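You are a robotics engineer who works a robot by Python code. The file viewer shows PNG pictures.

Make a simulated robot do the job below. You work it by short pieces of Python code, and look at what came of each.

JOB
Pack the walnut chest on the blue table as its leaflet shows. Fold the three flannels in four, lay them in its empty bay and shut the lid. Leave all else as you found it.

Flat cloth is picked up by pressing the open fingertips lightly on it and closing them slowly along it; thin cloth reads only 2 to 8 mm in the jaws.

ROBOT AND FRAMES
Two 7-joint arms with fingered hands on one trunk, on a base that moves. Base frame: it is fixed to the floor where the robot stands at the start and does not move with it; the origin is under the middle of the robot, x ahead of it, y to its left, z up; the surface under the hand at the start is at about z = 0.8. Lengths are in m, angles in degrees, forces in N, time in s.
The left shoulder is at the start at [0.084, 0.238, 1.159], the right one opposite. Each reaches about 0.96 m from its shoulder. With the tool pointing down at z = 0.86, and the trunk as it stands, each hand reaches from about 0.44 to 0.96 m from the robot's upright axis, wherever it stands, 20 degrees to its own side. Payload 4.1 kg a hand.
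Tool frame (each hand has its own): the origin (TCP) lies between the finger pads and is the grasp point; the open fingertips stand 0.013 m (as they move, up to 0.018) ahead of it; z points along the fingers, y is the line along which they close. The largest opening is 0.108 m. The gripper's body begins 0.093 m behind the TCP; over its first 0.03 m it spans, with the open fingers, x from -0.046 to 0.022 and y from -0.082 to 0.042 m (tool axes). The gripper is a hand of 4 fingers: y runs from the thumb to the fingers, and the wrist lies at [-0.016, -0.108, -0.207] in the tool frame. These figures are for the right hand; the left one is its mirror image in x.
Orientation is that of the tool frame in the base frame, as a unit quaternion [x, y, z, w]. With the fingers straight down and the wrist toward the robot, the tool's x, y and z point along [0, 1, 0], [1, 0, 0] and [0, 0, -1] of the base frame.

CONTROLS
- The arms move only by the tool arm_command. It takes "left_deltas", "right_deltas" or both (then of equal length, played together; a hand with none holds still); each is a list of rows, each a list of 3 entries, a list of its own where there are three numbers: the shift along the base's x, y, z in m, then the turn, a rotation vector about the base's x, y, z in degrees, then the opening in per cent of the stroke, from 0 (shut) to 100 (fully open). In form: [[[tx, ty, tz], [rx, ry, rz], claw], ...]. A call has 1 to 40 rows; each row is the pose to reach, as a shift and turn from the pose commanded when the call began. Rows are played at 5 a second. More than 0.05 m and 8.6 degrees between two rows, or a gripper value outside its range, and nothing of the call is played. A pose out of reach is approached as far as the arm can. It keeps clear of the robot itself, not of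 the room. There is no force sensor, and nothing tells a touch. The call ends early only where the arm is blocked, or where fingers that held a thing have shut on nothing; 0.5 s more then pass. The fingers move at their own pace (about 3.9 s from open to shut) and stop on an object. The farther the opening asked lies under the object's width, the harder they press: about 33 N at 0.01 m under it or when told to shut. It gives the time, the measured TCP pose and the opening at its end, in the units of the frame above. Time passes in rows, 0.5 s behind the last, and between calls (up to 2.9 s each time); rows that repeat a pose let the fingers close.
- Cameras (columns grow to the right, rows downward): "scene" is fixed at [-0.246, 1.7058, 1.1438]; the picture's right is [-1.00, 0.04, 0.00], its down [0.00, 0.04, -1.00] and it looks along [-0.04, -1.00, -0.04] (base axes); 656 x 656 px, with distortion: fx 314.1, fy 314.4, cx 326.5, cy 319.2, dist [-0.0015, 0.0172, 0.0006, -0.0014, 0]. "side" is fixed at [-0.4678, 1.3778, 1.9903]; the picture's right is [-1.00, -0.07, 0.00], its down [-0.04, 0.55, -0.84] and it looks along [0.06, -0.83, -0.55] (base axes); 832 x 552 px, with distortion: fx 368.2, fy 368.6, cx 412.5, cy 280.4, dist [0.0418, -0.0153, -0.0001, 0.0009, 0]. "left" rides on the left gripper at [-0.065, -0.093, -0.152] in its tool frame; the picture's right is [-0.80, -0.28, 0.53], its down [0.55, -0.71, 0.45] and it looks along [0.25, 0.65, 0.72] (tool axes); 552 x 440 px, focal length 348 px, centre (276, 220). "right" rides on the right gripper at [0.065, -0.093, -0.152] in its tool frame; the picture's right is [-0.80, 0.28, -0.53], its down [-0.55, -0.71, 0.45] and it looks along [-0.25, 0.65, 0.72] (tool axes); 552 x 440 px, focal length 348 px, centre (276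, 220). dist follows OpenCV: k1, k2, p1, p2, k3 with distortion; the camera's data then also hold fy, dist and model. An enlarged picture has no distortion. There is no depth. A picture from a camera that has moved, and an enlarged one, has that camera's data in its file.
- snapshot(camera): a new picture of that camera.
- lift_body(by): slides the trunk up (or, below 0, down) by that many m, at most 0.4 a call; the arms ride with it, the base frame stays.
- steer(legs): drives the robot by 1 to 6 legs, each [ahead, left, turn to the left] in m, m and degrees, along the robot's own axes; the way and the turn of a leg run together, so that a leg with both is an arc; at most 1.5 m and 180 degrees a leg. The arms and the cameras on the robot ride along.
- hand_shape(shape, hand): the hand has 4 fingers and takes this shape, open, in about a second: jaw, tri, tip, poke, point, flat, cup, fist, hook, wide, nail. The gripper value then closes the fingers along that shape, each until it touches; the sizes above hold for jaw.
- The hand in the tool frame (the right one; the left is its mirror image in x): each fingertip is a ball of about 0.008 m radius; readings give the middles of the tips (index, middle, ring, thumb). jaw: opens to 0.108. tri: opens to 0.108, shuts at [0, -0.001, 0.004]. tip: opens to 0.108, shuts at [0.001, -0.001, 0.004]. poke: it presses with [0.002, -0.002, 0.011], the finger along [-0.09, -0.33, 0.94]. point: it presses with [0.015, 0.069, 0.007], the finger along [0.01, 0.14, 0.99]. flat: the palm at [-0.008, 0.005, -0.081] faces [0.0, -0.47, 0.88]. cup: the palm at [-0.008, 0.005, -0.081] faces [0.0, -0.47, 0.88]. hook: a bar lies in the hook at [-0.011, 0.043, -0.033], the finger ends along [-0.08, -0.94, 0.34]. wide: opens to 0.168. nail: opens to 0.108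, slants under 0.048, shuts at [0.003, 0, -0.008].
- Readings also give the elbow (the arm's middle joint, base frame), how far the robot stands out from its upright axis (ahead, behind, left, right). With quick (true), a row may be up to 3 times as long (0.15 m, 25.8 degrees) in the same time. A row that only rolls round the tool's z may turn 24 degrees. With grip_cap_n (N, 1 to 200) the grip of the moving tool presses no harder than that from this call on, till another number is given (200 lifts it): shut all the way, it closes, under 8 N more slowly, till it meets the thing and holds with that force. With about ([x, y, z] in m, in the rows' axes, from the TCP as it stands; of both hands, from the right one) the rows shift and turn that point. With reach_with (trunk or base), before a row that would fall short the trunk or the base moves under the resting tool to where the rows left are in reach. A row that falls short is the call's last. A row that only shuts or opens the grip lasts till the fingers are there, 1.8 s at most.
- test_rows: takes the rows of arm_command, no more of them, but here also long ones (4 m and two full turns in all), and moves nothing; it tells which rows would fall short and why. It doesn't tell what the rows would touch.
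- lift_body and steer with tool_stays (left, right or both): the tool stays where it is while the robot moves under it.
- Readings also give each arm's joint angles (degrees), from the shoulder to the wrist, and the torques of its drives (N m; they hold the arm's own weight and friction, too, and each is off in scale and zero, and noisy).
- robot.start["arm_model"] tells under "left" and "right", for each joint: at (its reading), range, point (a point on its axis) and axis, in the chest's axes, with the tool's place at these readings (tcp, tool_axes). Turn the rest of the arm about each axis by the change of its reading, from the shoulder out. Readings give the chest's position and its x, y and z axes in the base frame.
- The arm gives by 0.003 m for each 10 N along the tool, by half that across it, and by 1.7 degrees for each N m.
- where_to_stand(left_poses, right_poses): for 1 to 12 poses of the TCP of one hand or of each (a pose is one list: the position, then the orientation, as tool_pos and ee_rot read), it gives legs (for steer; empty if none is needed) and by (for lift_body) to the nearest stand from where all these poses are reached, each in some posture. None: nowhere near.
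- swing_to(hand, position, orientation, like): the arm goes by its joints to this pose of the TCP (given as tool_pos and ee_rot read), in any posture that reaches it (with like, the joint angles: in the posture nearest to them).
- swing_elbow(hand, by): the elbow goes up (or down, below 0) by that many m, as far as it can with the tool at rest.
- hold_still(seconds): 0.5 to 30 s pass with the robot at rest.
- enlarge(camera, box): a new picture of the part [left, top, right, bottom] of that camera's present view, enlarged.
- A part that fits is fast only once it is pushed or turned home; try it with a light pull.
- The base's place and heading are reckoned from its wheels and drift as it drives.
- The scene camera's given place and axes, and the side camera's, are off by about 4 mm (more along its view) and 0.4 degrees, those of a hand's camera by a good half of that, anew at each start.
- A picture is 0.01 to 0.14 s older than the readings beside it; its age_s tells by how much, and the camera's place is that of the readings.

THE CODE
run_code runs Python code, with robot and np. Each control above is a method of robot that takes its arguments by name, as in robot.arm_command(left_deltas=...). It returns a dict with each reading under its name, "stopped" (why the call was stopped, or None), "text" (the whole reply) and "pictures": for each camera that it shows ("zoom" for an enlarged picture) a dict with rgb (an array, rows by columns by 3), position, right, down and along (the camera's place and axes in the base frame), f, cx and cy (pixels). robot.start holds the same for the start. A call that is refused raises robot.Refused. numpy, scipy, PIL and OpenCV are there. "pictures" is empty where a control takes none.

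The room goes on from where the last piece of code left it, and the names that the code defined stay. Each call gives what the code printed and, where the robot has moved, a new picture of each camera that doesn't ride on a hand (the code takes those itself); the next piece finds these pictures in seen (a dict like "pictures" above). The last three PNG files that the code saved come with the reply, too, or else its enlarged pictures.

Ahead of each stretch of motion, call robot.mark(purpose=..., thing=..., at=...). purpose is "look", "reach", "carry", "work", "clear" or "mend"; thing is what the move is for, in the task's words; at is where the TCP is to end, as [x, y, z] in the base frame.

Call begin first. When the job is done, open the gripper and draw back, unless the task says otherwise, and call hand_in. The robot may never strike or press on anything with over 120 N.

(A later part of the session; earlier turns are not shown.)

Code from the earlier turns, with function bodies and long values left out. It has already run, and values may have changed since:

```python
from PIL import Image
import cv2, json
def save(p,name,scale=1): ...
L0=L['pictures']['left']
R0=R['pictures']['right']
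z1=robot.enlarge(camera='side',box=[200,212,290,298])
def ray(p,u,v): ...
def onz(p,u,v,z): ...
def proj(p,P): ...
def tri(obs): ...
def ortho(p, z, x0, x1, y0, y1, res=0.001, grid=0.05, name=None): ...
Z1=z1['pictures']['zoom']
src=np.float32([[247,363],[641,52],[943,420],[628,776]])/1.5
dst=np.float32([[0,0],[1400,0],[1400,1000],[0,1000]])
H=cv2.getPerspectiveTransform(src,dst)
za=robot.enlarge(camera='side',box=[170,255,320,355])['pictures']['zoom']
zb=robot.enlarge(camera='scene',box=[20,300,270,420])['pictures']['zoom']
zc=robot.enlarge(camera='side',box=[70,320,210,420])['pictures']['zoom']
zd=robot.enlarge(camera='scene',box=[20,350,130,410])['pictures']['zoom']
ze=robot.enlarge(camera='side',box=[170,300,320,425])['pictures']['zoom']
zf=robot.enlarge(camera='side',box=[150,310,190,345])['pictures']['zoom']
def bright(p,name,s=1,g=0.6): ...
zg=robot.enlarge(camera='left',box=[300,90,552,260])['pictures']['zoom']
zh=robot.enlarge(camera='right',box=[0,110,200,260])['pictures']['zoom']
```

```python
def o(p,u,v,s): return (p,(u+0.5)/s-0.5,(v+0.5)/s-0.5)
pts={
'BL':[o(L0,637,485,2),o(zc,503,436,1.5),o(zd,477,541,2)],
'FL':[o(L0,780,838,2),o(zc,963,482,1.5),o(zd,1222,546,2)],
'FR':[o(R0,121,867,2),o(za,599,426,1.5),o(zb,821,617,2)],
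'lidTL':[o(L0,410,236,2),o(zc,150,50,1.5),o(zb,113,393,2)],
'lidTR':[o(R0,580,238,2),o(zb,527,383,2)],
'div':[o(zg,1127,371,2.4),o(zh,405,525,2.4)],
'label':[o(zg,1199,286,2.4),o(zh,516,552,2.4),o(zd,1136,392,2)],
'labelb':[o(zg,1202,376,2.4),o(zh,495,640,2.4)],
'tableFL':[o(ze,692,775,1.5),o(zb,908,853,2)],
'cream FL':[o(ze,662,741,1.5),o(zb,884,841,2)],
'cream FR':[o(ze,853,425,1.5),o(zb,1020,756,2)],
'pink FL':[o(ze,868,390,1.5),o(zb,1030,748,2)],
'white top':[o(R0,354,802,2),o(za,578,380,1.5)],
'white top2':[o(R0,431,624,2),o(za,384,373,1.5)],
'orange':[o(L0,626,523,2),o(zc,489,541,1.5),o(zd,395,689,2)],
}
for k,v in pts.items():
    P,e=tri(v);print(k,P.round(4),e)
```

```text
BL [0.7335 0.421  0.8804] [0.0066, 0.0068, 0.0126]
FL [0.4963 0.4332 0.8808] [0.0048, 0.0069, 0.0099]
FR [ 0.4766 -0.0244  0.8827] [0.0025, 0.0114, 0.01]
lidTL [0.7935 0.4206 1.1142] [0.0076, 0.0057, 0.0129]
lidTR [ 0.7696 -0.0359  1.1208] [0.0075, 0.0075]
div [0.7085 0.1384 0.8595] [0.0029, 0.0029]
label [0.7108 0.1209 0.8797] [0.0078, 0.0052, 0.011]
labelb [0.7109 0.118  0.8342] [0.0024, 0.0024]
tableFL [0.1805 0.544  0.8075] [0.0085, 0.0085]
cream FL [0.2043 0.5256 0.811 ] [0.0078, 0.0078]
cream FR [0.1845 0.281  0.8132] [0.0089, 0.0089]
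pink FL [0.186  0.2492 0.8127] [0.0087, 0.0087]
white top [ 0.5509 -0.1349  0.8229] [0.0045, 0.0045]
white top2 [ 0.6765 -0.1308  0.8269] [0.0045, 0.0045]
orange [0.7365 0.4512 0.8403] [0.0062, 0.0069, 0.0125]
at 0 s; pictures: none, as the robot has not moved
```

```python
import time
for k in (zg,zh,zc): print({a:b for a,b in k.items() if a!='rgb'},k['rgb'].shape)
SIZE={'left':(552,440),'right':(552,440),'side':(832,552),'scene':(656,656)}
def mosaic(cam,box=None,s=3):
    W,Hh=SIZE[cam]
    if box is None: box=[0,0,W,Hh]
    l,t,r,b=box
    tw,th=W/s,Hh/s
    nx=int(np.ceil((r-l)/(tw-4)-0.03)); ny=int(np.ceil((b-t)/(th-4)-0.03))
    tiles=[]
    for j in range(ny):
        for i in range(nx):
            x0=l+(0 if nx==1 else i*(r-l-tw)/(nx-1)); y0=t+(0 if ny==1 else j*(b-t-th)/(ny-1))
            x0=min(max(x0,0),W-tw); y0=min(max(y0,0),Hh-th)
            tiles.append(robot.enlarge(camera=cam,box=[int(x0),int(y0),int(min(W,np.ceil(x0+tw))),int(min(Hh,np.ceil(y0+th)))])['pictures']['zoom'])
    return tiles
t0=time.time(); T=mosaic('left',[276,100,552,440],3); print(time.time()-t0,len(T))
for k in T: print({a:b for a,b in k.items() if a!='rgb'},k['rgb'].shape)
```

```text
{'position': array([0.4385, 0.3211, 1.2915]), 'right': array([-0.2829, -0.7979, -0.5323]), 'down': array([-0.7053,  0.5491, -0.4482]), 'along': array([ 0.65  ,  0.2486, -0.7181]), 'f': 762.1, 'cx': -52.6, 'cy': 318.6, 'age_s': 0.099} (440, 552, 3)
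{'position': array([0.4655, 0.0033, 1.3119]), 'right': array([ 0.284 , -0.7978,  0.5318]), 'down': array([-0.706 , -0.5493, -0.4471]), 'along': array([ 0.6488, -0.2484, -0.7193]), 'f': 960.2, 'cx': 761.8, 'cy': 316.6, 'age_s': 0.099} (440, 552, 3)
{'position': array([-0.4678,  1.3778,  1.9903]), 'right': array([-0.9978, -0.0662,  0.    ]), 'down': array([-0.0363,  0.5476, -0.8359]), 'along': array([ 0.0553, -0.8341, -0.5488]), 'f': 2051.0, 'cx': 1906.0, 'cy': -215.7, 'age_s': 0.101} (550, 832, 3)
1.6161339282989502 6
{'position': array([0.4385, 0.3211, 1.2915]), 'right': array([-0.2829, -0.7979, -0.5323]), 'down': array([-0.7053,  0.5491, -0.4482]), 'along': array([ 0.65  ,  0.2486, -0.7181]), 'f': 1041.3, 'cx': 0.6, 'cy': 359.2, 'age_s': 0.099} (440, 552, 3)
{'position': array([0.4385, 0.3211, 1.2915]), 'right': array([-0.2829, -0.7979, -0.5323]), 'down': array([-0.7053,  0.5491, -0.4482]), 'along': array([ 0.65  ,  0.2486, -0.7181]), 'f': 1041.3, 'cx': -274.1, 'cy': 359.2, 'age_s': 0.099} (440, 552, 3)
{'position': array([0.4385, 0.3211, 1.2915]), 'right': array([-0.2829, -0.7979, -0.5323]), 'down': array([-0.7053,  0.5491, -0.4482]), 'along': array([ 0.65  ,  0.2486, -0.7181]), 'f': 1034.3, 'cx': 2.5, 'cy': 71.4, 'age_s': 0.099} (440, 552, 3)
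{'position': array([0.4385, 0.3211, 1.2915]), 'right': array([-0.2829, -0.7979, -0.5323]), 'down': array([-0.7053,  0.5491, -0.4482]), 'along': array([ 0.65  ,  0.2486, -0.7181]), 'f': 1034.3, 'cx': -268.5, 'cy': 71.4, 'age_s': 0.099} (440, 552, 3)
{'position': array([0.4385, 0.3211, 1.2915]), 'right': array([-0.2829, -0.7979, -0.5323]), 'down': array([-0.7053,  0.5491, -0.4482]), 'along': array([ 0.65  ,  0.2486, -0.7181]), 'f': 1041.3, 'cx': 0.6, 'cy': -218.5, 'age_s': 0.099} (440, 552, 3)
{'position': array([0.4385, 0.3211, 1.2915]), 'right': array([-0.2829, -0.7979, -0.5323]), 'down': array([-0.7053,  0.5491, -0.4482]), 'along': array([ 0.65  ,  0.2486, -0.7181]), 'f': 1041.3, 'cx': -274.1, 'cy': -218.5, 'age_s': 0.099} (440, 552, 3)
at 0 s; pictures: 019_zoom.png, 020_zoom.png, 021_zoom.png
```

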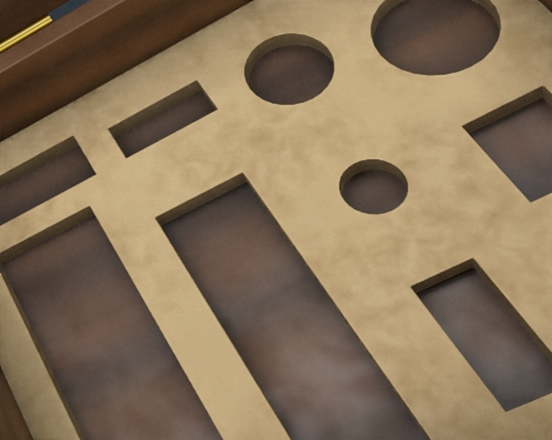

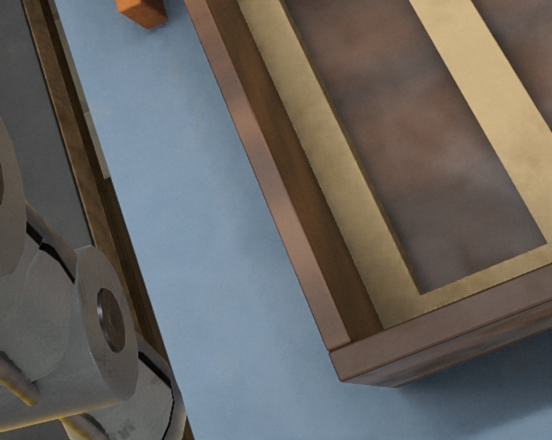

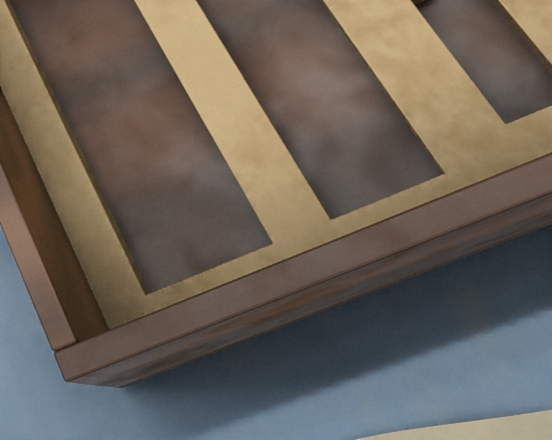

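```python
def hires(cam,box=None,s=3):
    W,Hh=SIZE[cam]
    if box is None: box=[0,0,W,Hh]
    T=mosaic(cam,box,s)
    base=robot.snapshot(camera=cam)['pictures'][cam]
    l,t,r,b=box
    f=base['f']*s; cx=(base['cx']-l)*s; cy=(base['cy']-t)*s
    w,h=int((r-l)*s),int((b-t)*s)
    acc=np.zeros((h,w,3),np.float32); wt=np.zeros((h,w),np.float32)
    for k in T:
        a=f/k['f']
        M=np.array([[a,0,cx-a*k['cx']+0.5*a-0.5],[0,a,cy-a*k['cy']+0.5*a-0.5]])
        im=np.asarray(k['rgb']).astype(np.float32)
        hh,ww=im.shape[:2]
        wy=np.minimum(np.arange(hh),np.arange(hh)[::-1])+0.5; wx=np.minimum(np.arange(ww),np.arange(ww)[::-1])+0.5
        m=np.minimum.outer(wy,wx).astype(np.float32)**2
        mm=cv2.warpAffine(m,M,(w,h),flags=cv2.INTER_LINEAR)
        acc+=cv2.warpAffine(im,M,(w,h),flags=cv2.INTER_CUBIC,borderMode=cv2.BORDER_REPLICATE)*mm[...,None]; wt+=mm
    rgb=np.clip(acc/np.maximum(wt,1e-6)[...,None],0,255).astype(np.uint8)
    return dict(rgb=rgb,position=base['position'],right=base['right'],down=base['down'],along=base['along'],f=f,cx=cx,cy=cy,cam=cam)
HL0=hires('left'); HR0=hires('right')
HS0=hires('side',[70,200,330,430],6); HC0=hires('scene',[20,290,270,420],6)
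def crop(p,box,name,s=1,g=0.75,ticks=True):
    l,t,r,b=[int(v) for v in box]
    a=((np.asarray(p['rgb'])[t:b,l:r]/255.)**g*255).astype(np.uint8)
    if s!=1: a=cv2.resize(a,None,fx=s,fy=s,interpolation=cv2.INTER_CUBIC)
    Image.fromarray(a).save(name)
crop(HL0,[0,0,1656,1320],'a.png'); crop(HR0,[0,0,1656,1320],'b.png'); crop(HS0,[0,0,1560,1380],'c.png')
```

```text
at 0 s; pictures: a.png, b.png, c.png
```

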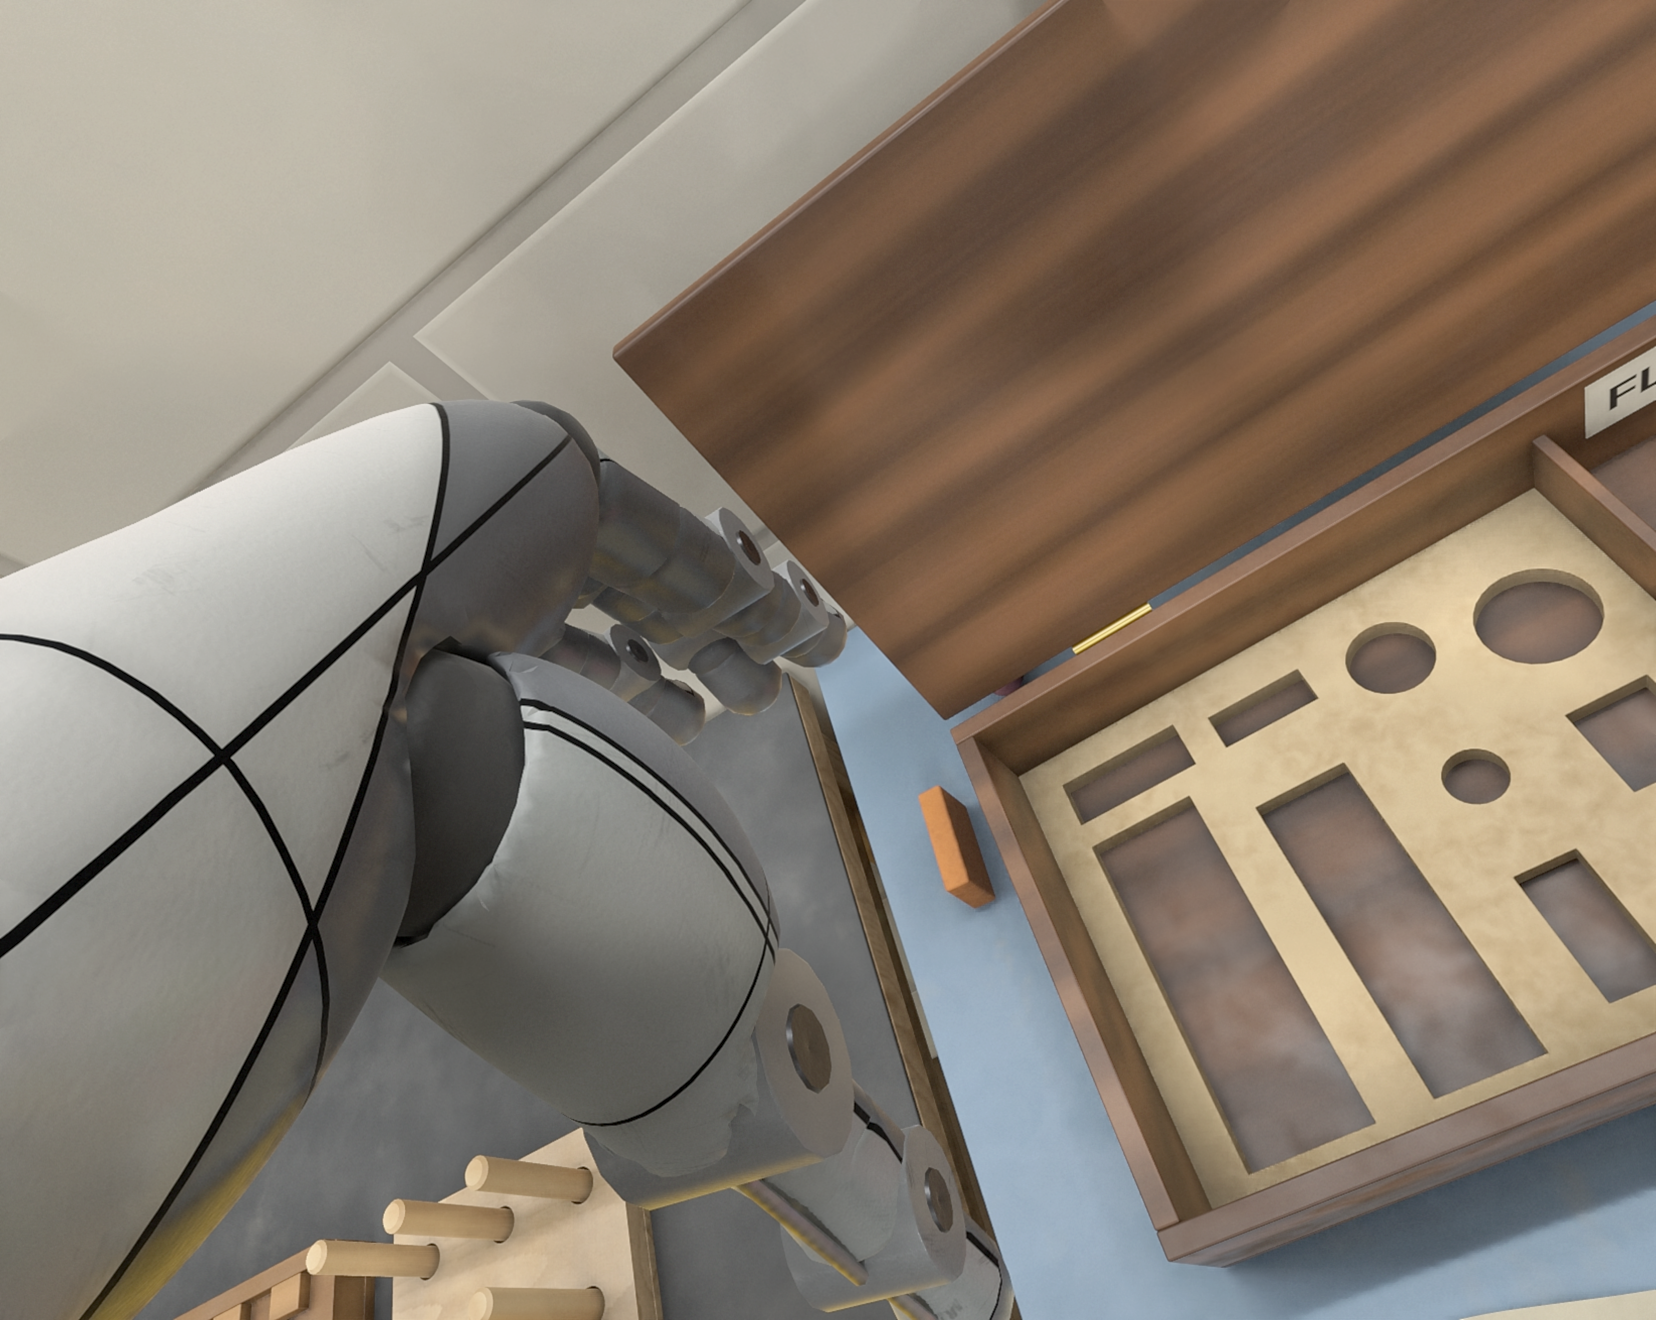

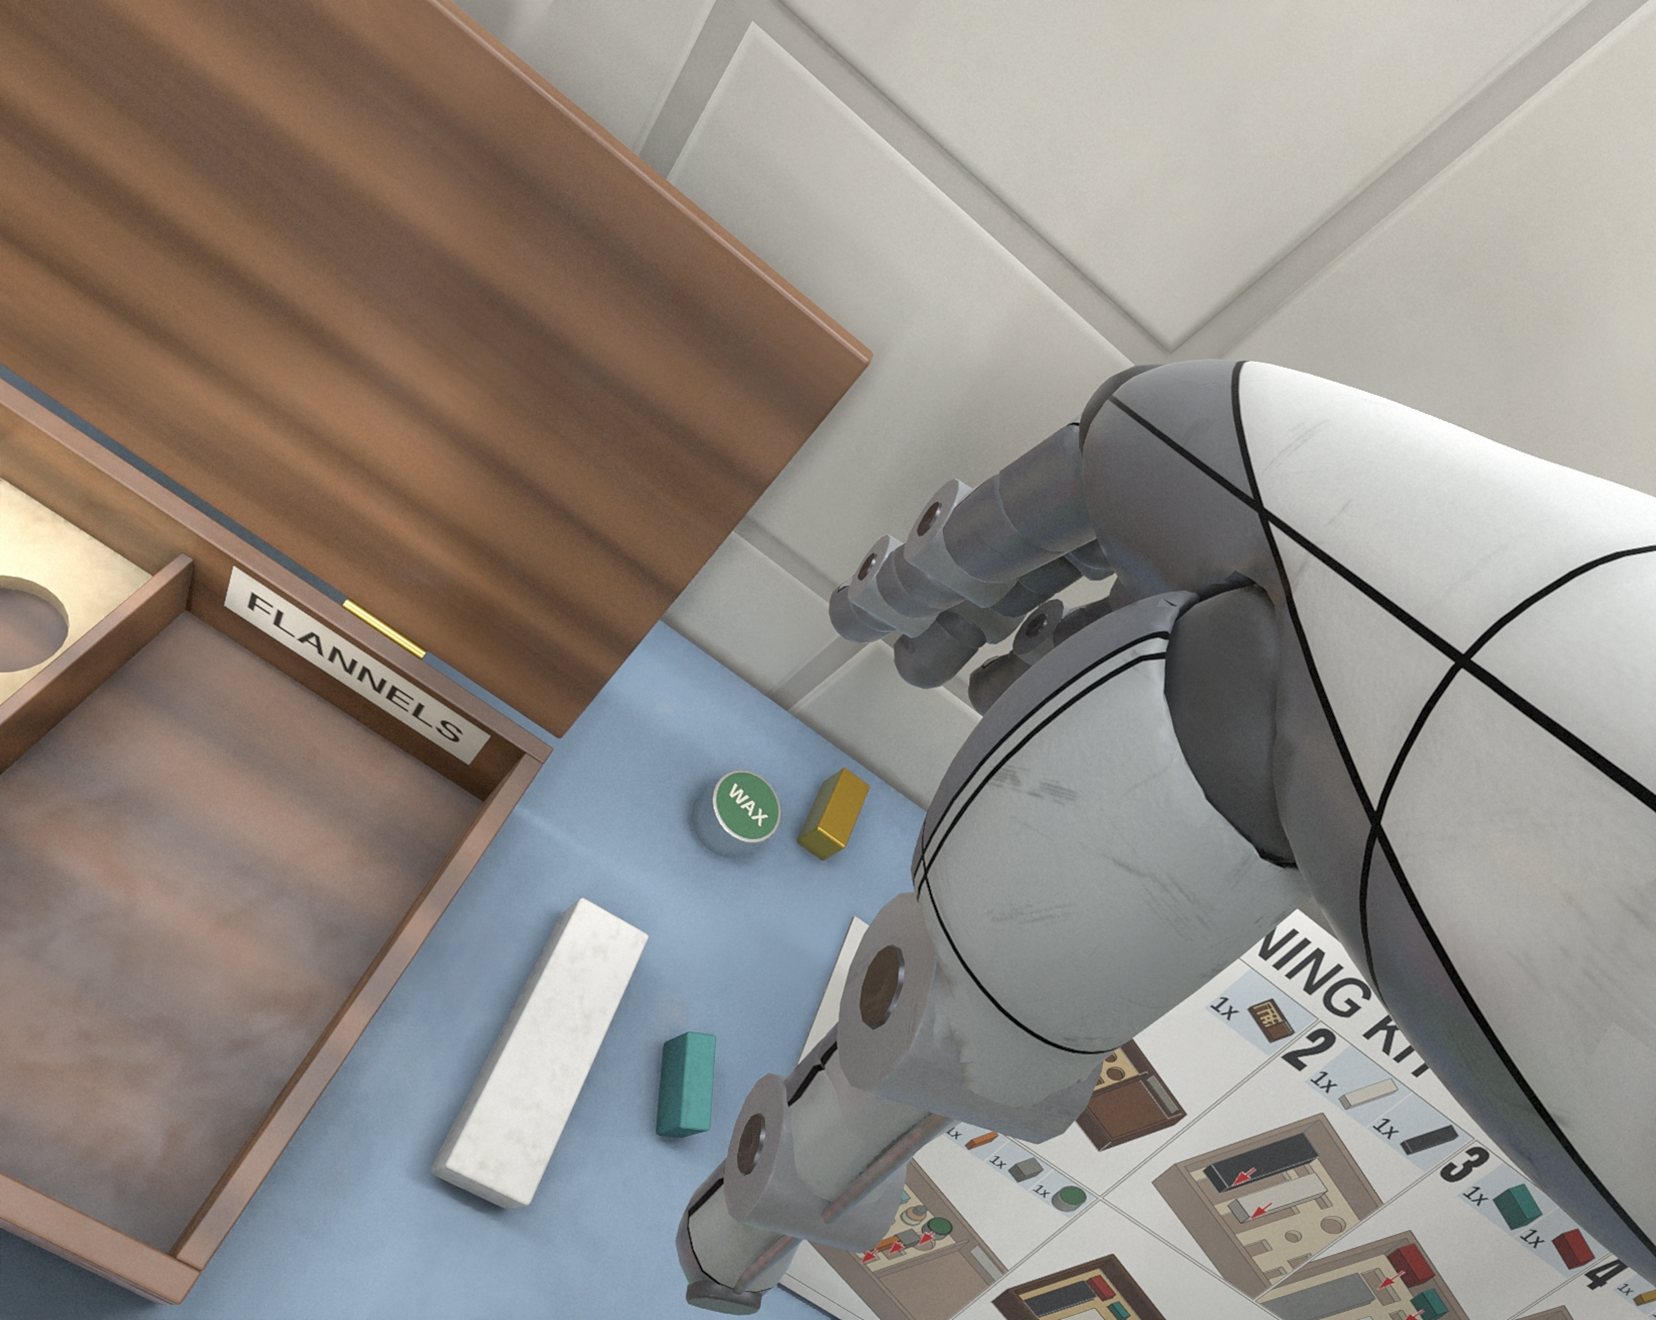

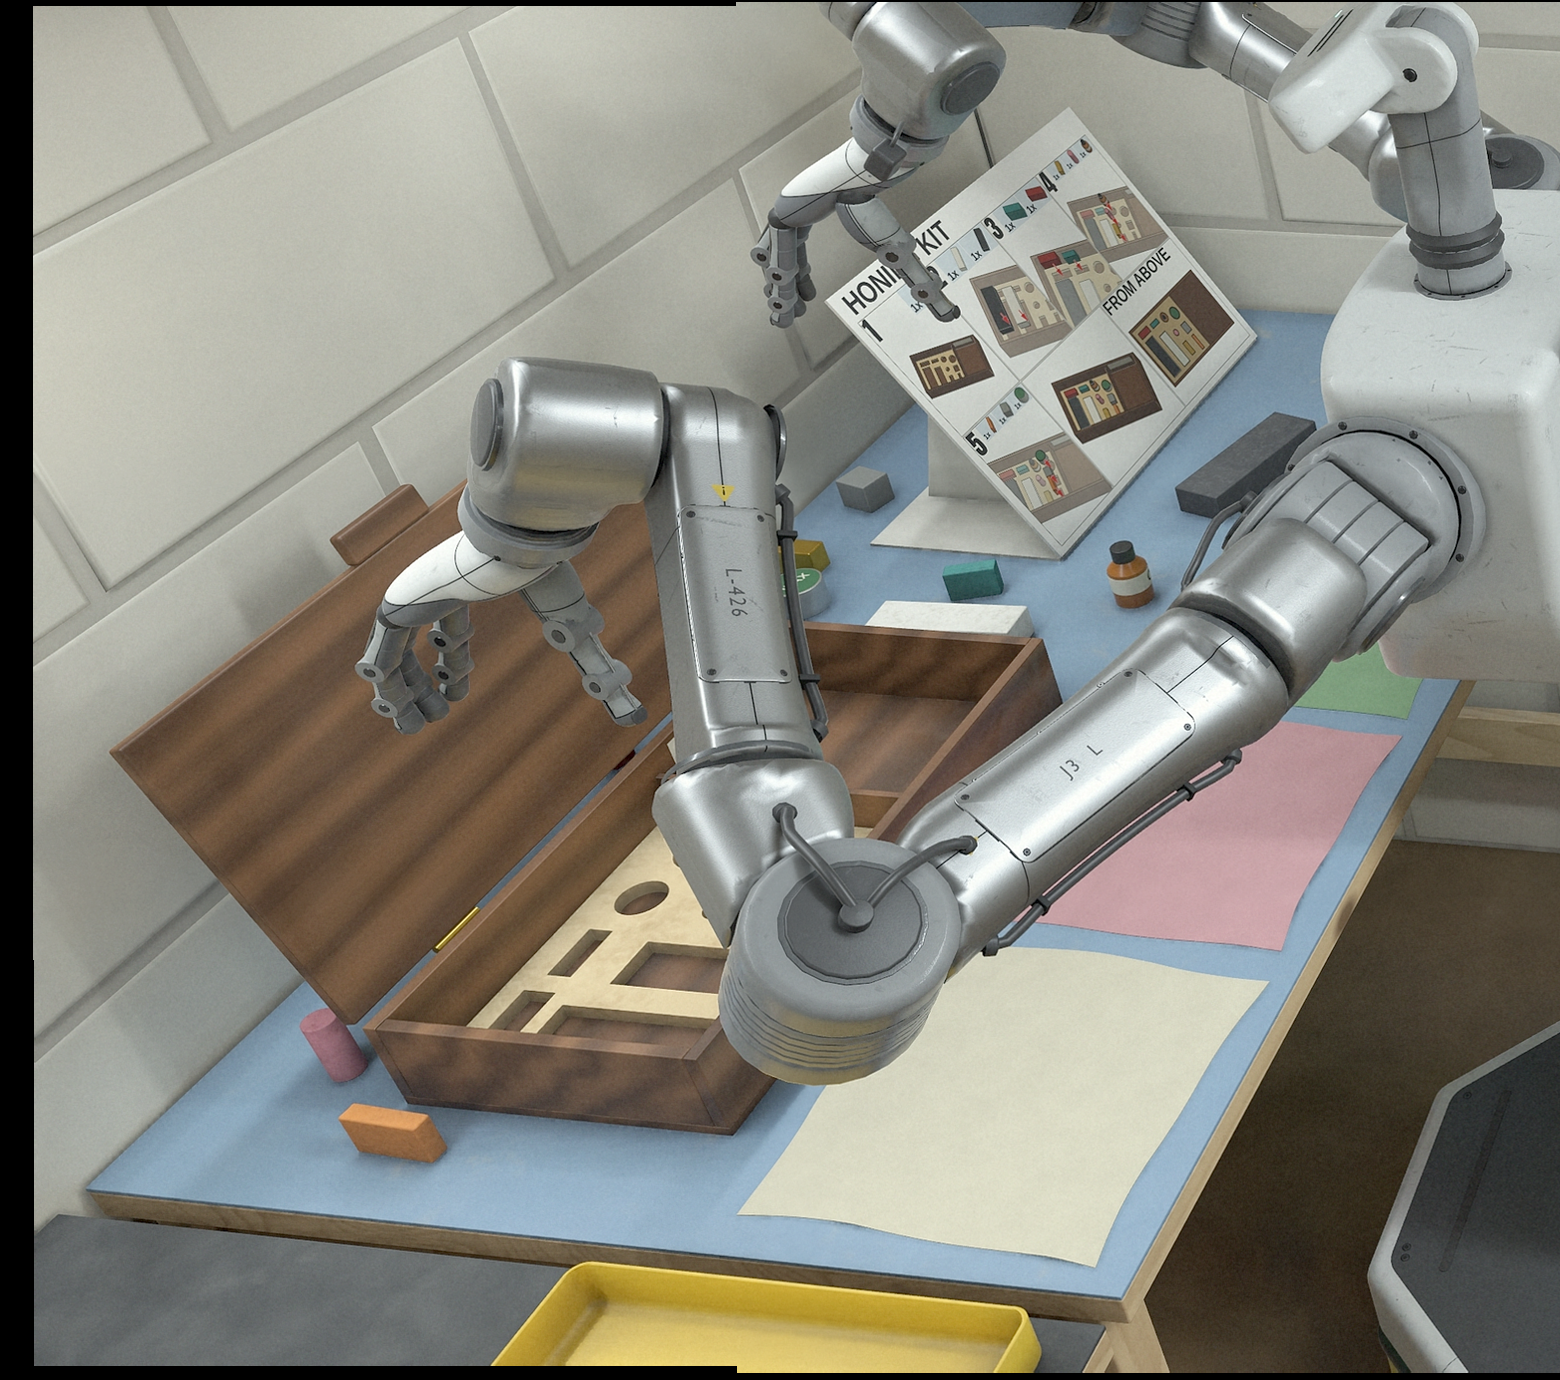

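```python
crop(HC0,[0,0,1500,780],'a.png')
```

```text
at 0 s; pictures: a.png
```

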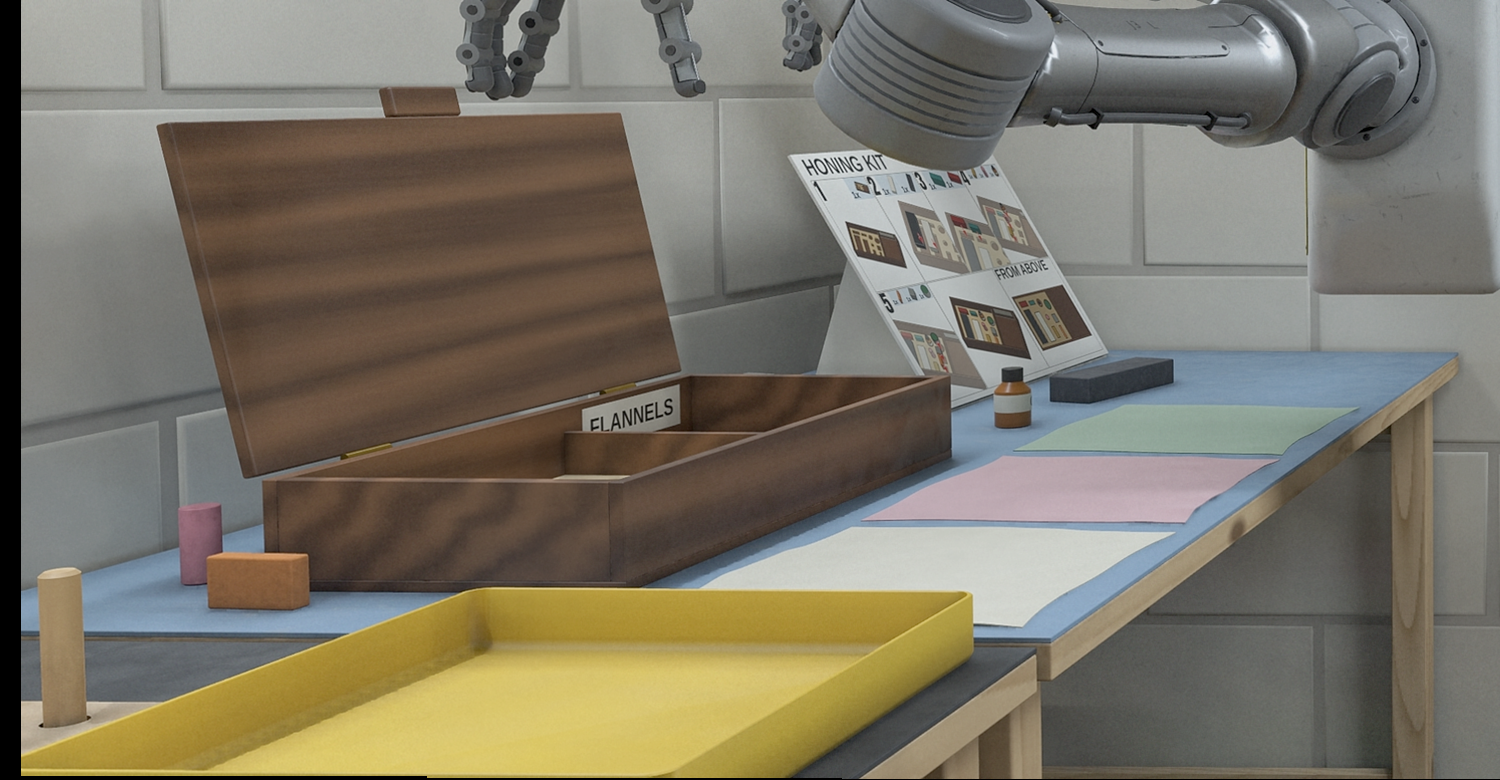

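```python
from scipy.optimize import least_squares
from scipy.spatial.transform import Rotation as Rot
CAL={c:np.zeros(6) for c in SIZE}   # camera-frame shift (m), rotvec (rad)
def cor(p,cal=None):
    c=CAL[p['cam']] if cal is None else cal
    R=np.stack([p['right'],p['down'],p['along']],1)
    U,_,V=np.linalg.svd(R);R=U@V
    pos=np.array(p['position'])+R@c[:3]; R2=R@Rot.from_rotvec(c[3:6]).as_matrix()
    q=dict(p); q.update(position=pos,right=R2[:,0],down=R2[:,1],along=R2[:,2]); return q
par0=dict(cx=0.605,cy=0.2,yaw=-0.04,a=0.12,b=0.23,t=0.008,z0=0.80,zr=0.875,zi=0.82,zf=0.808,zd=0.855,dv=-0.055,dt=0.006)
def ch(q,u,v,z):
    c,s=np.cos(q['yaw']),np.sin(q['yaw'])
    return np.array([q['cx']+c*u-s*v,q['cy']+s*u+c*v,z])
model={
'BLo':lambda q:ch(q,q['a'],q['b'],q['zr']),'FLo':lambda q:ch(q,-q['a'],q['b'],q['zr']),
'BRo':lambda q:ch(q,q['a'],-q['b'],q['zr']),'FRo':lambda q:ch(q,-q['a'],-q['b'],q['zr']),
'BLi':lambda q:ch(q,q['a']-q['t'],q['b']-q['t'],q['zr']),'FLi':lambda q:ch(q,-q['a']+q['t'],q['b']-q['t'],q['zr']),
'BRi':lambda q:ch(q,q['a']-q['t'],-q['b']+q['t'],q['zr']),'FRi':lambda q:ch(q,-q['a']+q['t'],-q['b']+q['t'],q['zr']),
'BLb':lambda q:ch(q,q['a'],q['b'],q['z0']),'FLb':lambda q:ch(q,-q['a'],q['b'],q['z0']),'FRb':lambda q:ch(q,-q['a'],-q['b'],q['z0']),
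'insBL':lambda q:ch(q,q['a']-q['t'],q['b']-q['t'],q['zi']),'insBR':lambda q:ch(q,q['a']-q['t'],q['dv']+q['dt']/2,q['zi']),
'divL':lambda q:ch(q,q['a']-q['t'],q['dv']+q['dt']/2,q['zd']),'divR':lambda q:ch(q,q['a']-q['t'],q['dv']-q['dt']/2,q['zd']),
'flBL':lambda q:ch(q,q['a']-q['t'],q['dv']-q['dt']/2,q['zf']),'flBR':lambda q:ch(q,q['a']-q['t'],-q['b']+q['t'],q['zf']),
}
OBS=[]
def add(p,d): 
    for k,(u,v) in d.items(): OBS.append((p,k,u,v))
add(HL0,dict(BLo=(953,731),FLo=(1169,1260),FLi=(1180,1224),BLi=(972,737),insBL=(1019,776),divL=(1535,441),divR=(1545,434),insBR=(1535,488),labTL=(1585,387),labBL=(1587,438),lidTL=(614,355),h1a=(1074,651),h1b=(1151,606),
  i_tealBL=(1209,718),i_tealBR=(1299,670),i_tealFR=(1317,700),i_tealFL=(1227,746),i_whBL=(1256,808),i_whBR=(1344,764),i_blBR=(1191,797),i_redBR=(1174,726),i_redFR=(1195,763),orBR=(938,786),orBL=(919,796)))
add(HR0,dict(BRo=(552,749),FRo=(180,1303),FRi=(173,1254),BRi=(526,753),divL=(183,554),divR=(193,561),flBL=(187,611),flBR=(483,801),labTL=(234,566),labBL=(224,607),labTR=(490,735),lidTR=(871,357),h2a=(345,603),h2b=(425,655),
  whFR=(530,1204),whBR=(648,936),t_standBL=(855,917)))
add(HS0,dict(BLo=(364,1027),FLo=(697,1061),FRo=(1043,639),FRi=(1026,643),BLb=(410,1103),FLb=(735,1134),lidTL=(112,750),h1a=(435,949),h1b=(477,909),
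  i_tealBL=(549,974),i_tealBR=(592,929),i_tealFR=(611,931),i_tealFL=(569,976),i_whBL=(610,984),i_whBR=(648,941),i_blBR=(559,1006),i_redBR=(524,990),i_redFR=(551,993),whFR=(1026,606),whBR=(884,601),t_standBL=(871,545),
  t_tabFL=(1127,1299),t_crFL=(1096,1266),t_crFR=(1269,981),t_pkFL=(1283,949),t_pkFR=(1402,736),t_grFL=(1408,718),leafTL=(826,300),leafBR=(1256,337),orBR=(353,1104),orBL=(340,1118)))
add(HC0,dict(BLo=(263,480),FLo=(624,483),FRo=(950,376),FRb=(952,458),BRi=(692,376),labTL=(582,409),labTR=(679,385),lidTL=(168,124),lidTR=(620,113),h1a=(343,457),h1b=(391,446),h2a=(602,392),h2b=(635,384),divL=(565,433),
  t_tabFL=(1051,641),t_crFL=(1022,627),t_crFR=(1175,533),t_pkFL=(1186,522),t_pkFR=(1280,459),t_grFL=(1281,454),leafTL=(789,155),leafBR=(1108,354),orBR=(222,552),orBL=(207,556)))
def run_ba(OBS,verbose=True):
    free=sorted({k for _,k,_,_ in OBS if k not in model})
    init={}
    for k in free:
        ob=[(cor(p),u,v) for p,kk,u,v in OBS if kk==k]
        init[k]=tri(ob)[0] if len(ob)>1 else onz(*ob[0],0.81)
    pk=list(par0); cams=list(SIZE)
    x0=np.concatenate([[par0[k] for k in pk]]+[CAL[c] for c in cams]+[init[k] for k in free])
    def unpack(x):
        q=dict(zip(pk,x)); i=len(pk); cal={c:x[i+6*j:i+6*j+6] for j,c in enumerate(cams)}; i+=24
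        F={k:x[i+3*j:i+3*j+3] for j,k in enumerate(free)}
        return q,cal,F
    def res(x):
        q,cal,F=unpack(x); r=[]; cache={}
        for p,k,u,v in OBS:
            if id(p) not in cache: cache[id(p)]=cor(p,cal[p['cam']])
            P=model[k](q) if k in model else F[k]
            r+=list((proj(cache[id(p)],P)[0]-[u,v])/1.5)
        for k in free:
            if k.startswith('i_'): r.append((F[k][2]-q['zi'])/0.0002)
            if k.startswith('t_'): r.append((F[k][2]-q['z0']-0.001)/0.001)
        for c in cams:
            s=(0.0025,0.0042) if c in('left','right') else (0.005,0.007)
            r+=list(cal[c][:3]/s[0])+list(cal[c][3:]/s[1])
        return np.array(r)
    sol=least_squares(res,x0,loss='soft_l1',x_scale=0.001)
    q,cal,F=unpack(sol.x); r=res(sol.x)
    if verbose:
        print({k:round(v,4) for k,v in q.items()})
        for c in cams: print(c,(cal[c][:3]*1000).round(1),np.degrees(cal[c][3:]).round(2))
        for i,(p,k,u,v) in enumerate(OBS):
            e=r[2*i:2*i+2]*1.5
            if np.hypot(*e)>2.5: print('  ',p['cam'],k,e.round(1))
        for k in free: print(k,F[k].round(4))
    return q,cal,F
Q,cal,F=run_ba(OBS)
```

```text
{'cx': np.float64(0.6055), 'cy': np.float64(0.1981), 'yaw': np.float64(-0.0469), 'a': np.float64(0.1193), 'b': np.float64(0.2294), 't': np.float64(0.0091), 'z0': np.float64(0.7993), 'zr': np.float64(0.8736), 'zi': np.float64(0.8186), 'zf': np.float64(0.8082), 'zd': np.float64(0.8533), 'dv': np.float64(-0.0536), 'dt': np.float64(0.0053)}
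left [-0.7 -1.7  1.3] [ 0.04 -0.27 -0.03]
right [-0.1  1.3 -1.7] [-0.01 -0.14  0.17]
side [-2.2  1.7  1.7] [ 0.02 -0.14 -0.  ]
scene [ 3.8  0.3 -0.9] [-0.27  0.15 -0.46]
   right FRi [0.9 5.1]
   side lidTL [4.1 0.1]
   side i_blBR [ 3.2 -0.7]
h1a [0.7356 0.3506 0.8748]
h1b [0.7329 0.3099 0.8748]
h2a [0.7222 0.0746 0.8749]
h2b [0.7197 0.0337 0.876 ]
i_blBR [0.669  0.3448 0.8186]
i_redBR [0.7052 0.3327 0.8186]
i_redFR [0.6827 0.3342 0.8186]
i_tealBL [0.6985 0.3166 0.8186]
i_tealBR [0.6958 0.2706 0.8186]
i_tealFL [0.6816 0.3174 0.8186]
i_tealFR [0.6785 0.2727 0.8186]
i_whBL [0.6479 0.3225 0.8186]
i_whBR [0.6455 0.2806 0.8186]
labBL [0.7118 0.1196 0.834 ]
labTL [0.7124 0.1197 0.8688]
labTR [ 0.7066 -0.0098  0.868 ]
leafBR [ 0.5463 -0.6535  0.8035]
leafTL [ 0.7237 -0.246   1.064 ]
lidTL [0.7924 0.419  1.1095]
lidTR [ 0.7703 -0.0398  1.1106]
orBL [0.7401 0.4631 0.8328]
orBR [0.7397 0.4514 0.8324]
t_crFL [0.2061 0.5193 0.8005]
t_crFR [0.1863 0.2714 0.8004]
t_grFL [ 0.1803 -0.0309  0.8005]
t_pkFL [0.1876 0.2393 0.8007]
t_pkFR [ 0.1767 -0.0071  0.8006]
t_standBL [ 0.7648 -0.2488  0.8002]
t_tabFL [0.1788 0.541  0.7988]
whBR [ 0.6794 -0.1292  0.8259]
whFR [ 0.551  -0.1303  0.826 ]
at 0 s; pictures: none, as the robot has not moved
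```

```python
CAL.update(cal)
def toch(P,q=None):
    q=q or Q; c,s=np.cos(q['yaw']),np.sin(q['yaw']); d=np.array(P[:2])-[q['cx'],q['cy']]
    return np.array([c*d[0]+s*d[1],-s*d[0]+c*d[1]])
hl,hr,hs,hc=cor(HL0),cor(HR0),cor(HS0),cor(HC0)
for n,ps in dict(red=[(1064,787),(1174,726),(1195,763),(1083,824)],teal=[(1209,718),(1299,670),(1317,700),(1227,746)],black=[(1093,847),(1191,797),(1375,1123),(1250,1173)],white=[(1256,808),(1344,764),(1547,1052),(1435,1098)],brass=[(1515,879),(1577,850),(1610,1002)],grey=[(1566,715),(1648,675),(1636,791)]).items():
    print(n,[toch(onz(hl,u,v,Q['zi'])).round(4).tolist() for u,v in ps])
def pr(n,p,ps,z): print(n,[onz(p,u,v,z)[:2].round(4).tolist() for u,v in ps])
pr('white',hr,[(581,898),(648,936),(530,1204),(444,1166)],0.826)
print('black',tri([(hs,1176,487),(hc,1050,375)]),tri([(hs,1206,496),(hc,1088,379)]),tri([(hs,1316,420),(hc,1173,360)]),tri([(hs,1278,412),(hc,1137,357)]))
print('bottle top',tri([(hs,1122,547),(hc,1012,368)]),'bot',tri([(hs,1135,598),(hc,1013,426)]))
print('pink top',tri([(hs,321,1022),(hc,199,506)]))
print('teal',tri([(hr,715,1034),(hs,944,565)]),tri([(hr,709,1131),(hs,995,558)]))
print('wax',tri([(hr,746,806),(hs,797,582)]))
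pr('grey',hs,[(835,483),(857,465),(889,473),(866,492)],0.83)
pr('greyb',hs,[(843,504),(871,513),(894,497)],0.80)
pr('red',hs,[(613,770),(633,753)],0.80);pr('red',hs,[(613,770),(633,753)],0.83)
pr('table back',hr,[(663,620),(925,808)],0.80); pr('table',hs,[(86,1190),(1127,1299),(1240,309)],0.80); pr('table',hc,[(1457,353)],0.80)
print('tab',tri([(hs,331,539),(hc,380,88)]),tri([(hs,414,486),(hc,456,87)]))
pr('stand',hs,[(871,545),(1062,559),(1256,337),(929,495)],0.80)
a=ortho(hs,0.80,0.15,0.95,-0.8,0.6,res=0.001,name='a.png')
```

```text
red [[0.0929, 0.2011], [0.093, 0.139], [0.0703, 0.1393], [0.0699, 0.2005]]
teal [[0.0877, 0.1229], [0.0871, 0.0767], [0.0692, 0.0779], [0.0702, 0.1226]]
black [[0.0566, 0.2009], [0.0559, 0.1488], [-0.0957, 0.1494], [-0.0954, 0.2006]]
white [[0.0365, 0.1262], [0.036, 0.0844], [-0.0954, 0.0842], [-0.0955, 0.1259]]
brass [[-0.0373, 0.0571], [-0.0371, 0.0331], [-0.0884, 0.0569]]
grey [[0.0116, 0.0038], [0.0113, -0.0283], [-0.0266, 0.0036]]
white [[0.6789, -0.0903], [0.679, -0.1293], [0.5509, -0.1304], [0.5498, -0.0903]]
black (array([ 0.49470391, -0.32213598,  0.82846285]), [0.0011, 0.0011]) (array([ 0.45510184, -0.30889584,  0.82770921]), [0.0036, 0.0036]) (array([ 0.40619982, -0.45578282,  0.82502749]), [0.0012, 0.0012]) (array([ 0.44909016, -0.46560885,  0.8268121 ]), [0.0017, 0.0017])
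bottle top (array([ 0.48000585, -0.18164753,  0.85720702]), [0.001, 0.001]) bot (array([ 0.48129564, -0.18313526,  0.79940096]), [0.0001, 0.0001])
pink top (array([0.7940518 , 0.39942428, 0.85096434]), [0.001, 0.001])
teal (array([ 0.65020717, -0.17984307,  0.83048212]), [0.0002, 0.0002]) (array([ 0.60914403, -0.19410338,  0.83020711]), [0.0002, 0.0002])
wax (array([ 0.77279854, -0.15016344,  0.82719571]), [0.0006, 0.0006])
grey [[0.8206, -0.3048], [0.8161, -0.3369], [0.778, -0.3252], [0.7829, -0.2917]]
greyb [[0.8266, -0.3131], [0.7915, -0.2998], [0.7835, -0.3282]]
red [[0.8088, 0.0779], [0.8053, 0.0562]]
red [[0.7766, 0.1107], [0.7733, 0.0896]]
table back [[0.8739, -0.0615], [0.8637, -0.2748]]
table [[0.8975, 0.5062], [0.1768, 0.5416], [0.5901, -0.72]]
table [[0.1239, -0.6923]]
tab (array([0.79183584, 0.22424121, 1.13223136]), [0.0007, 0.0007]) (array([0.77941747, 0.15882184, 1.13301227]), [0.0007, 0.0007])
stand [[0.7638, -0.2478], [0.5742, -0.2376], [0.5489, -0.6594], [0.7513, -0.3339]]
at 0 s; pictures: a.png
```

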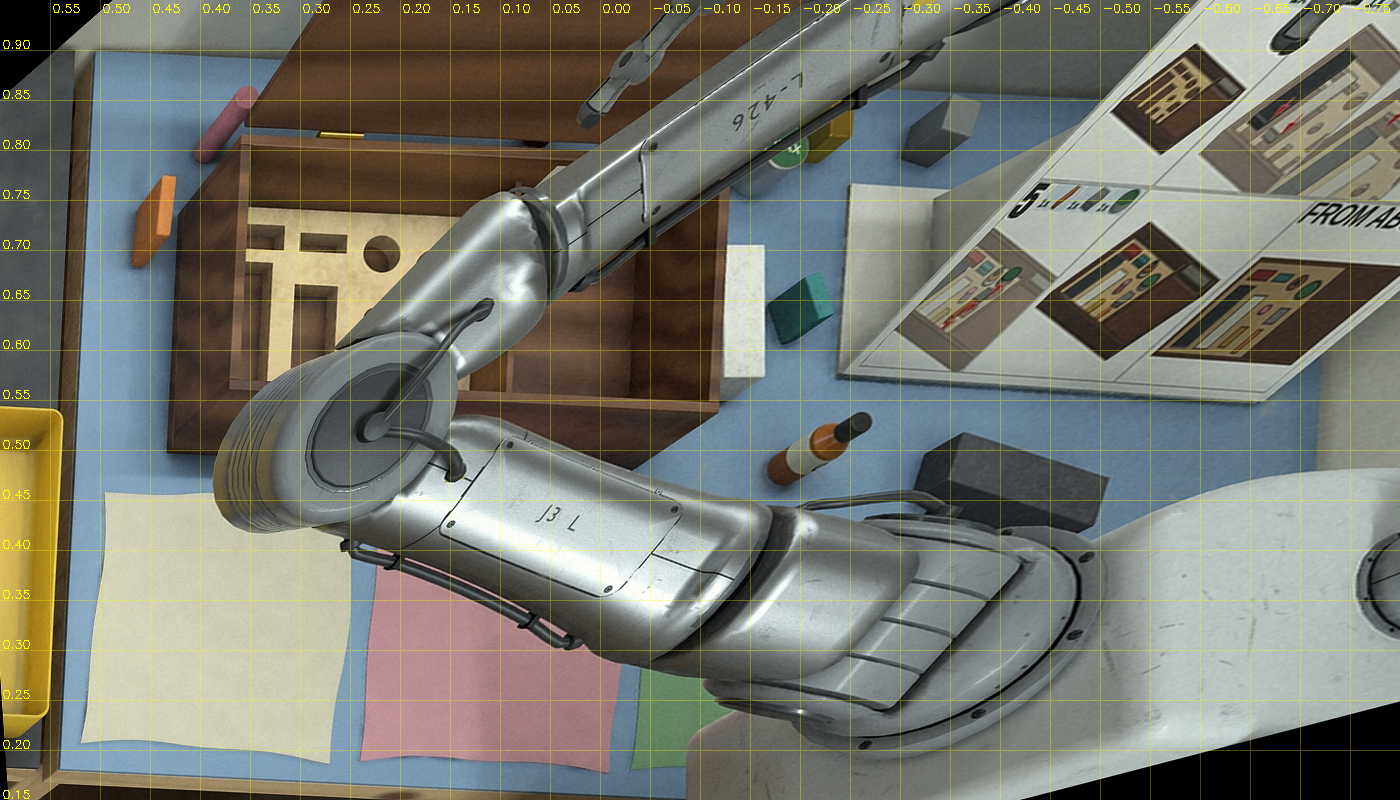

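```python
print(json.dumps(robot.start['arm_model'],default=lambda a:np.asarray(a).tolist()))
HC1=hires('scene',[85,235,175,320],7); crop(HC1,[0,0,630,595],'a.png',2)
HS1=hires('side',[115,250,200,330],7); crop(HS1,[0,0,595,560],'b.png',2)
crop(HS0,[720,0,1050,350],'c.png',3)
```

```text
{"left": {"at": [39.34, 81.6, -2.93, 131.15, 79.58, -96.22, 51.74], "range": [[-66.0, 170.0], [-23.0, 147.0], [-147.0, 147.0], [2.0, 144.0], [-164.0, 164.0], [-115.0, 115.0], [-172.0, 172.0]], "point": [[0.0657, 0.1643, 0.0007], [0.0795, 0.2364, 0.0056], [0.1109, 0.3467, -0.0002], [0.2096, 0.5979, 0.0042], [0.2772, 0.534, 0.0633], [0.4126, 0.3989, 0.1978], [0.446, 0.3989, 0.1541]], "axis": [[0.0011, -0.955, -0.2967], [0.7712, -0.1881, 0.6082], [-0.274, -0.9604, 0.0505], [0.5345, -0.1957, -0.8222], [-0.4218, 0.7813, -0.4601], [-0.6237, -0.6183, -0.4782], [-0.6086, 0.0001, 0.7935]], "slides": [false, false, false, false, false, false, false], "tcp": [0.5225, 0.3828, -0.0083], "tool_axes": [[0.001, 1.0, 0.0006], [1.0, -0.001, 0.0085], [0.0085, 0.0006, -1.0]]}, "right": {"at": [97.63, 51.64, -55.32, 105.53, -104.34, 98.91, -108.21], "range": [[-66.0, 170.0], [-23.0, 147.0], [-147.0, 147.0], [2.0, 144.0], [-164.0, 164.0], [-115.0, 115.0], [-172.0, 172.0]], "point": [[0.0657, -0.167, 0.0003], [0.0872, -0.2334, 0.0239], [0.1809, -0.2918, 0.0554], [0.4118, -0.4018, 0.1415], [0.4559, -0.3112, 0.1861], [0.4407, -0.0802, 0.2186], [0.4741, -0.0801, 0.1749]], "axis": [[-0.0011, -0.9557, 0.2944], [0.1363, -0.2918, -0.9467], [0.8163, -0.5085, 0.2742], [-0.4315, -0.221, 0.8746], [0.1516, 0.938, 0.3118], [-0.7547, 0.3136, -0.5763], [0.6072, 0.0009, -0.7946]], "slides": [false, false, false, false, false, false, false], "tcp": [0.5503, -0.0637, 0.0124], "tool_axes": [[0.0003, 1.0, 0.0013], [1.0, -0.0003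, 0.0067], [0.0067, 0.0013, -1.0]]}}
at 0 s; pictures: a.png, b.png, c.png
```

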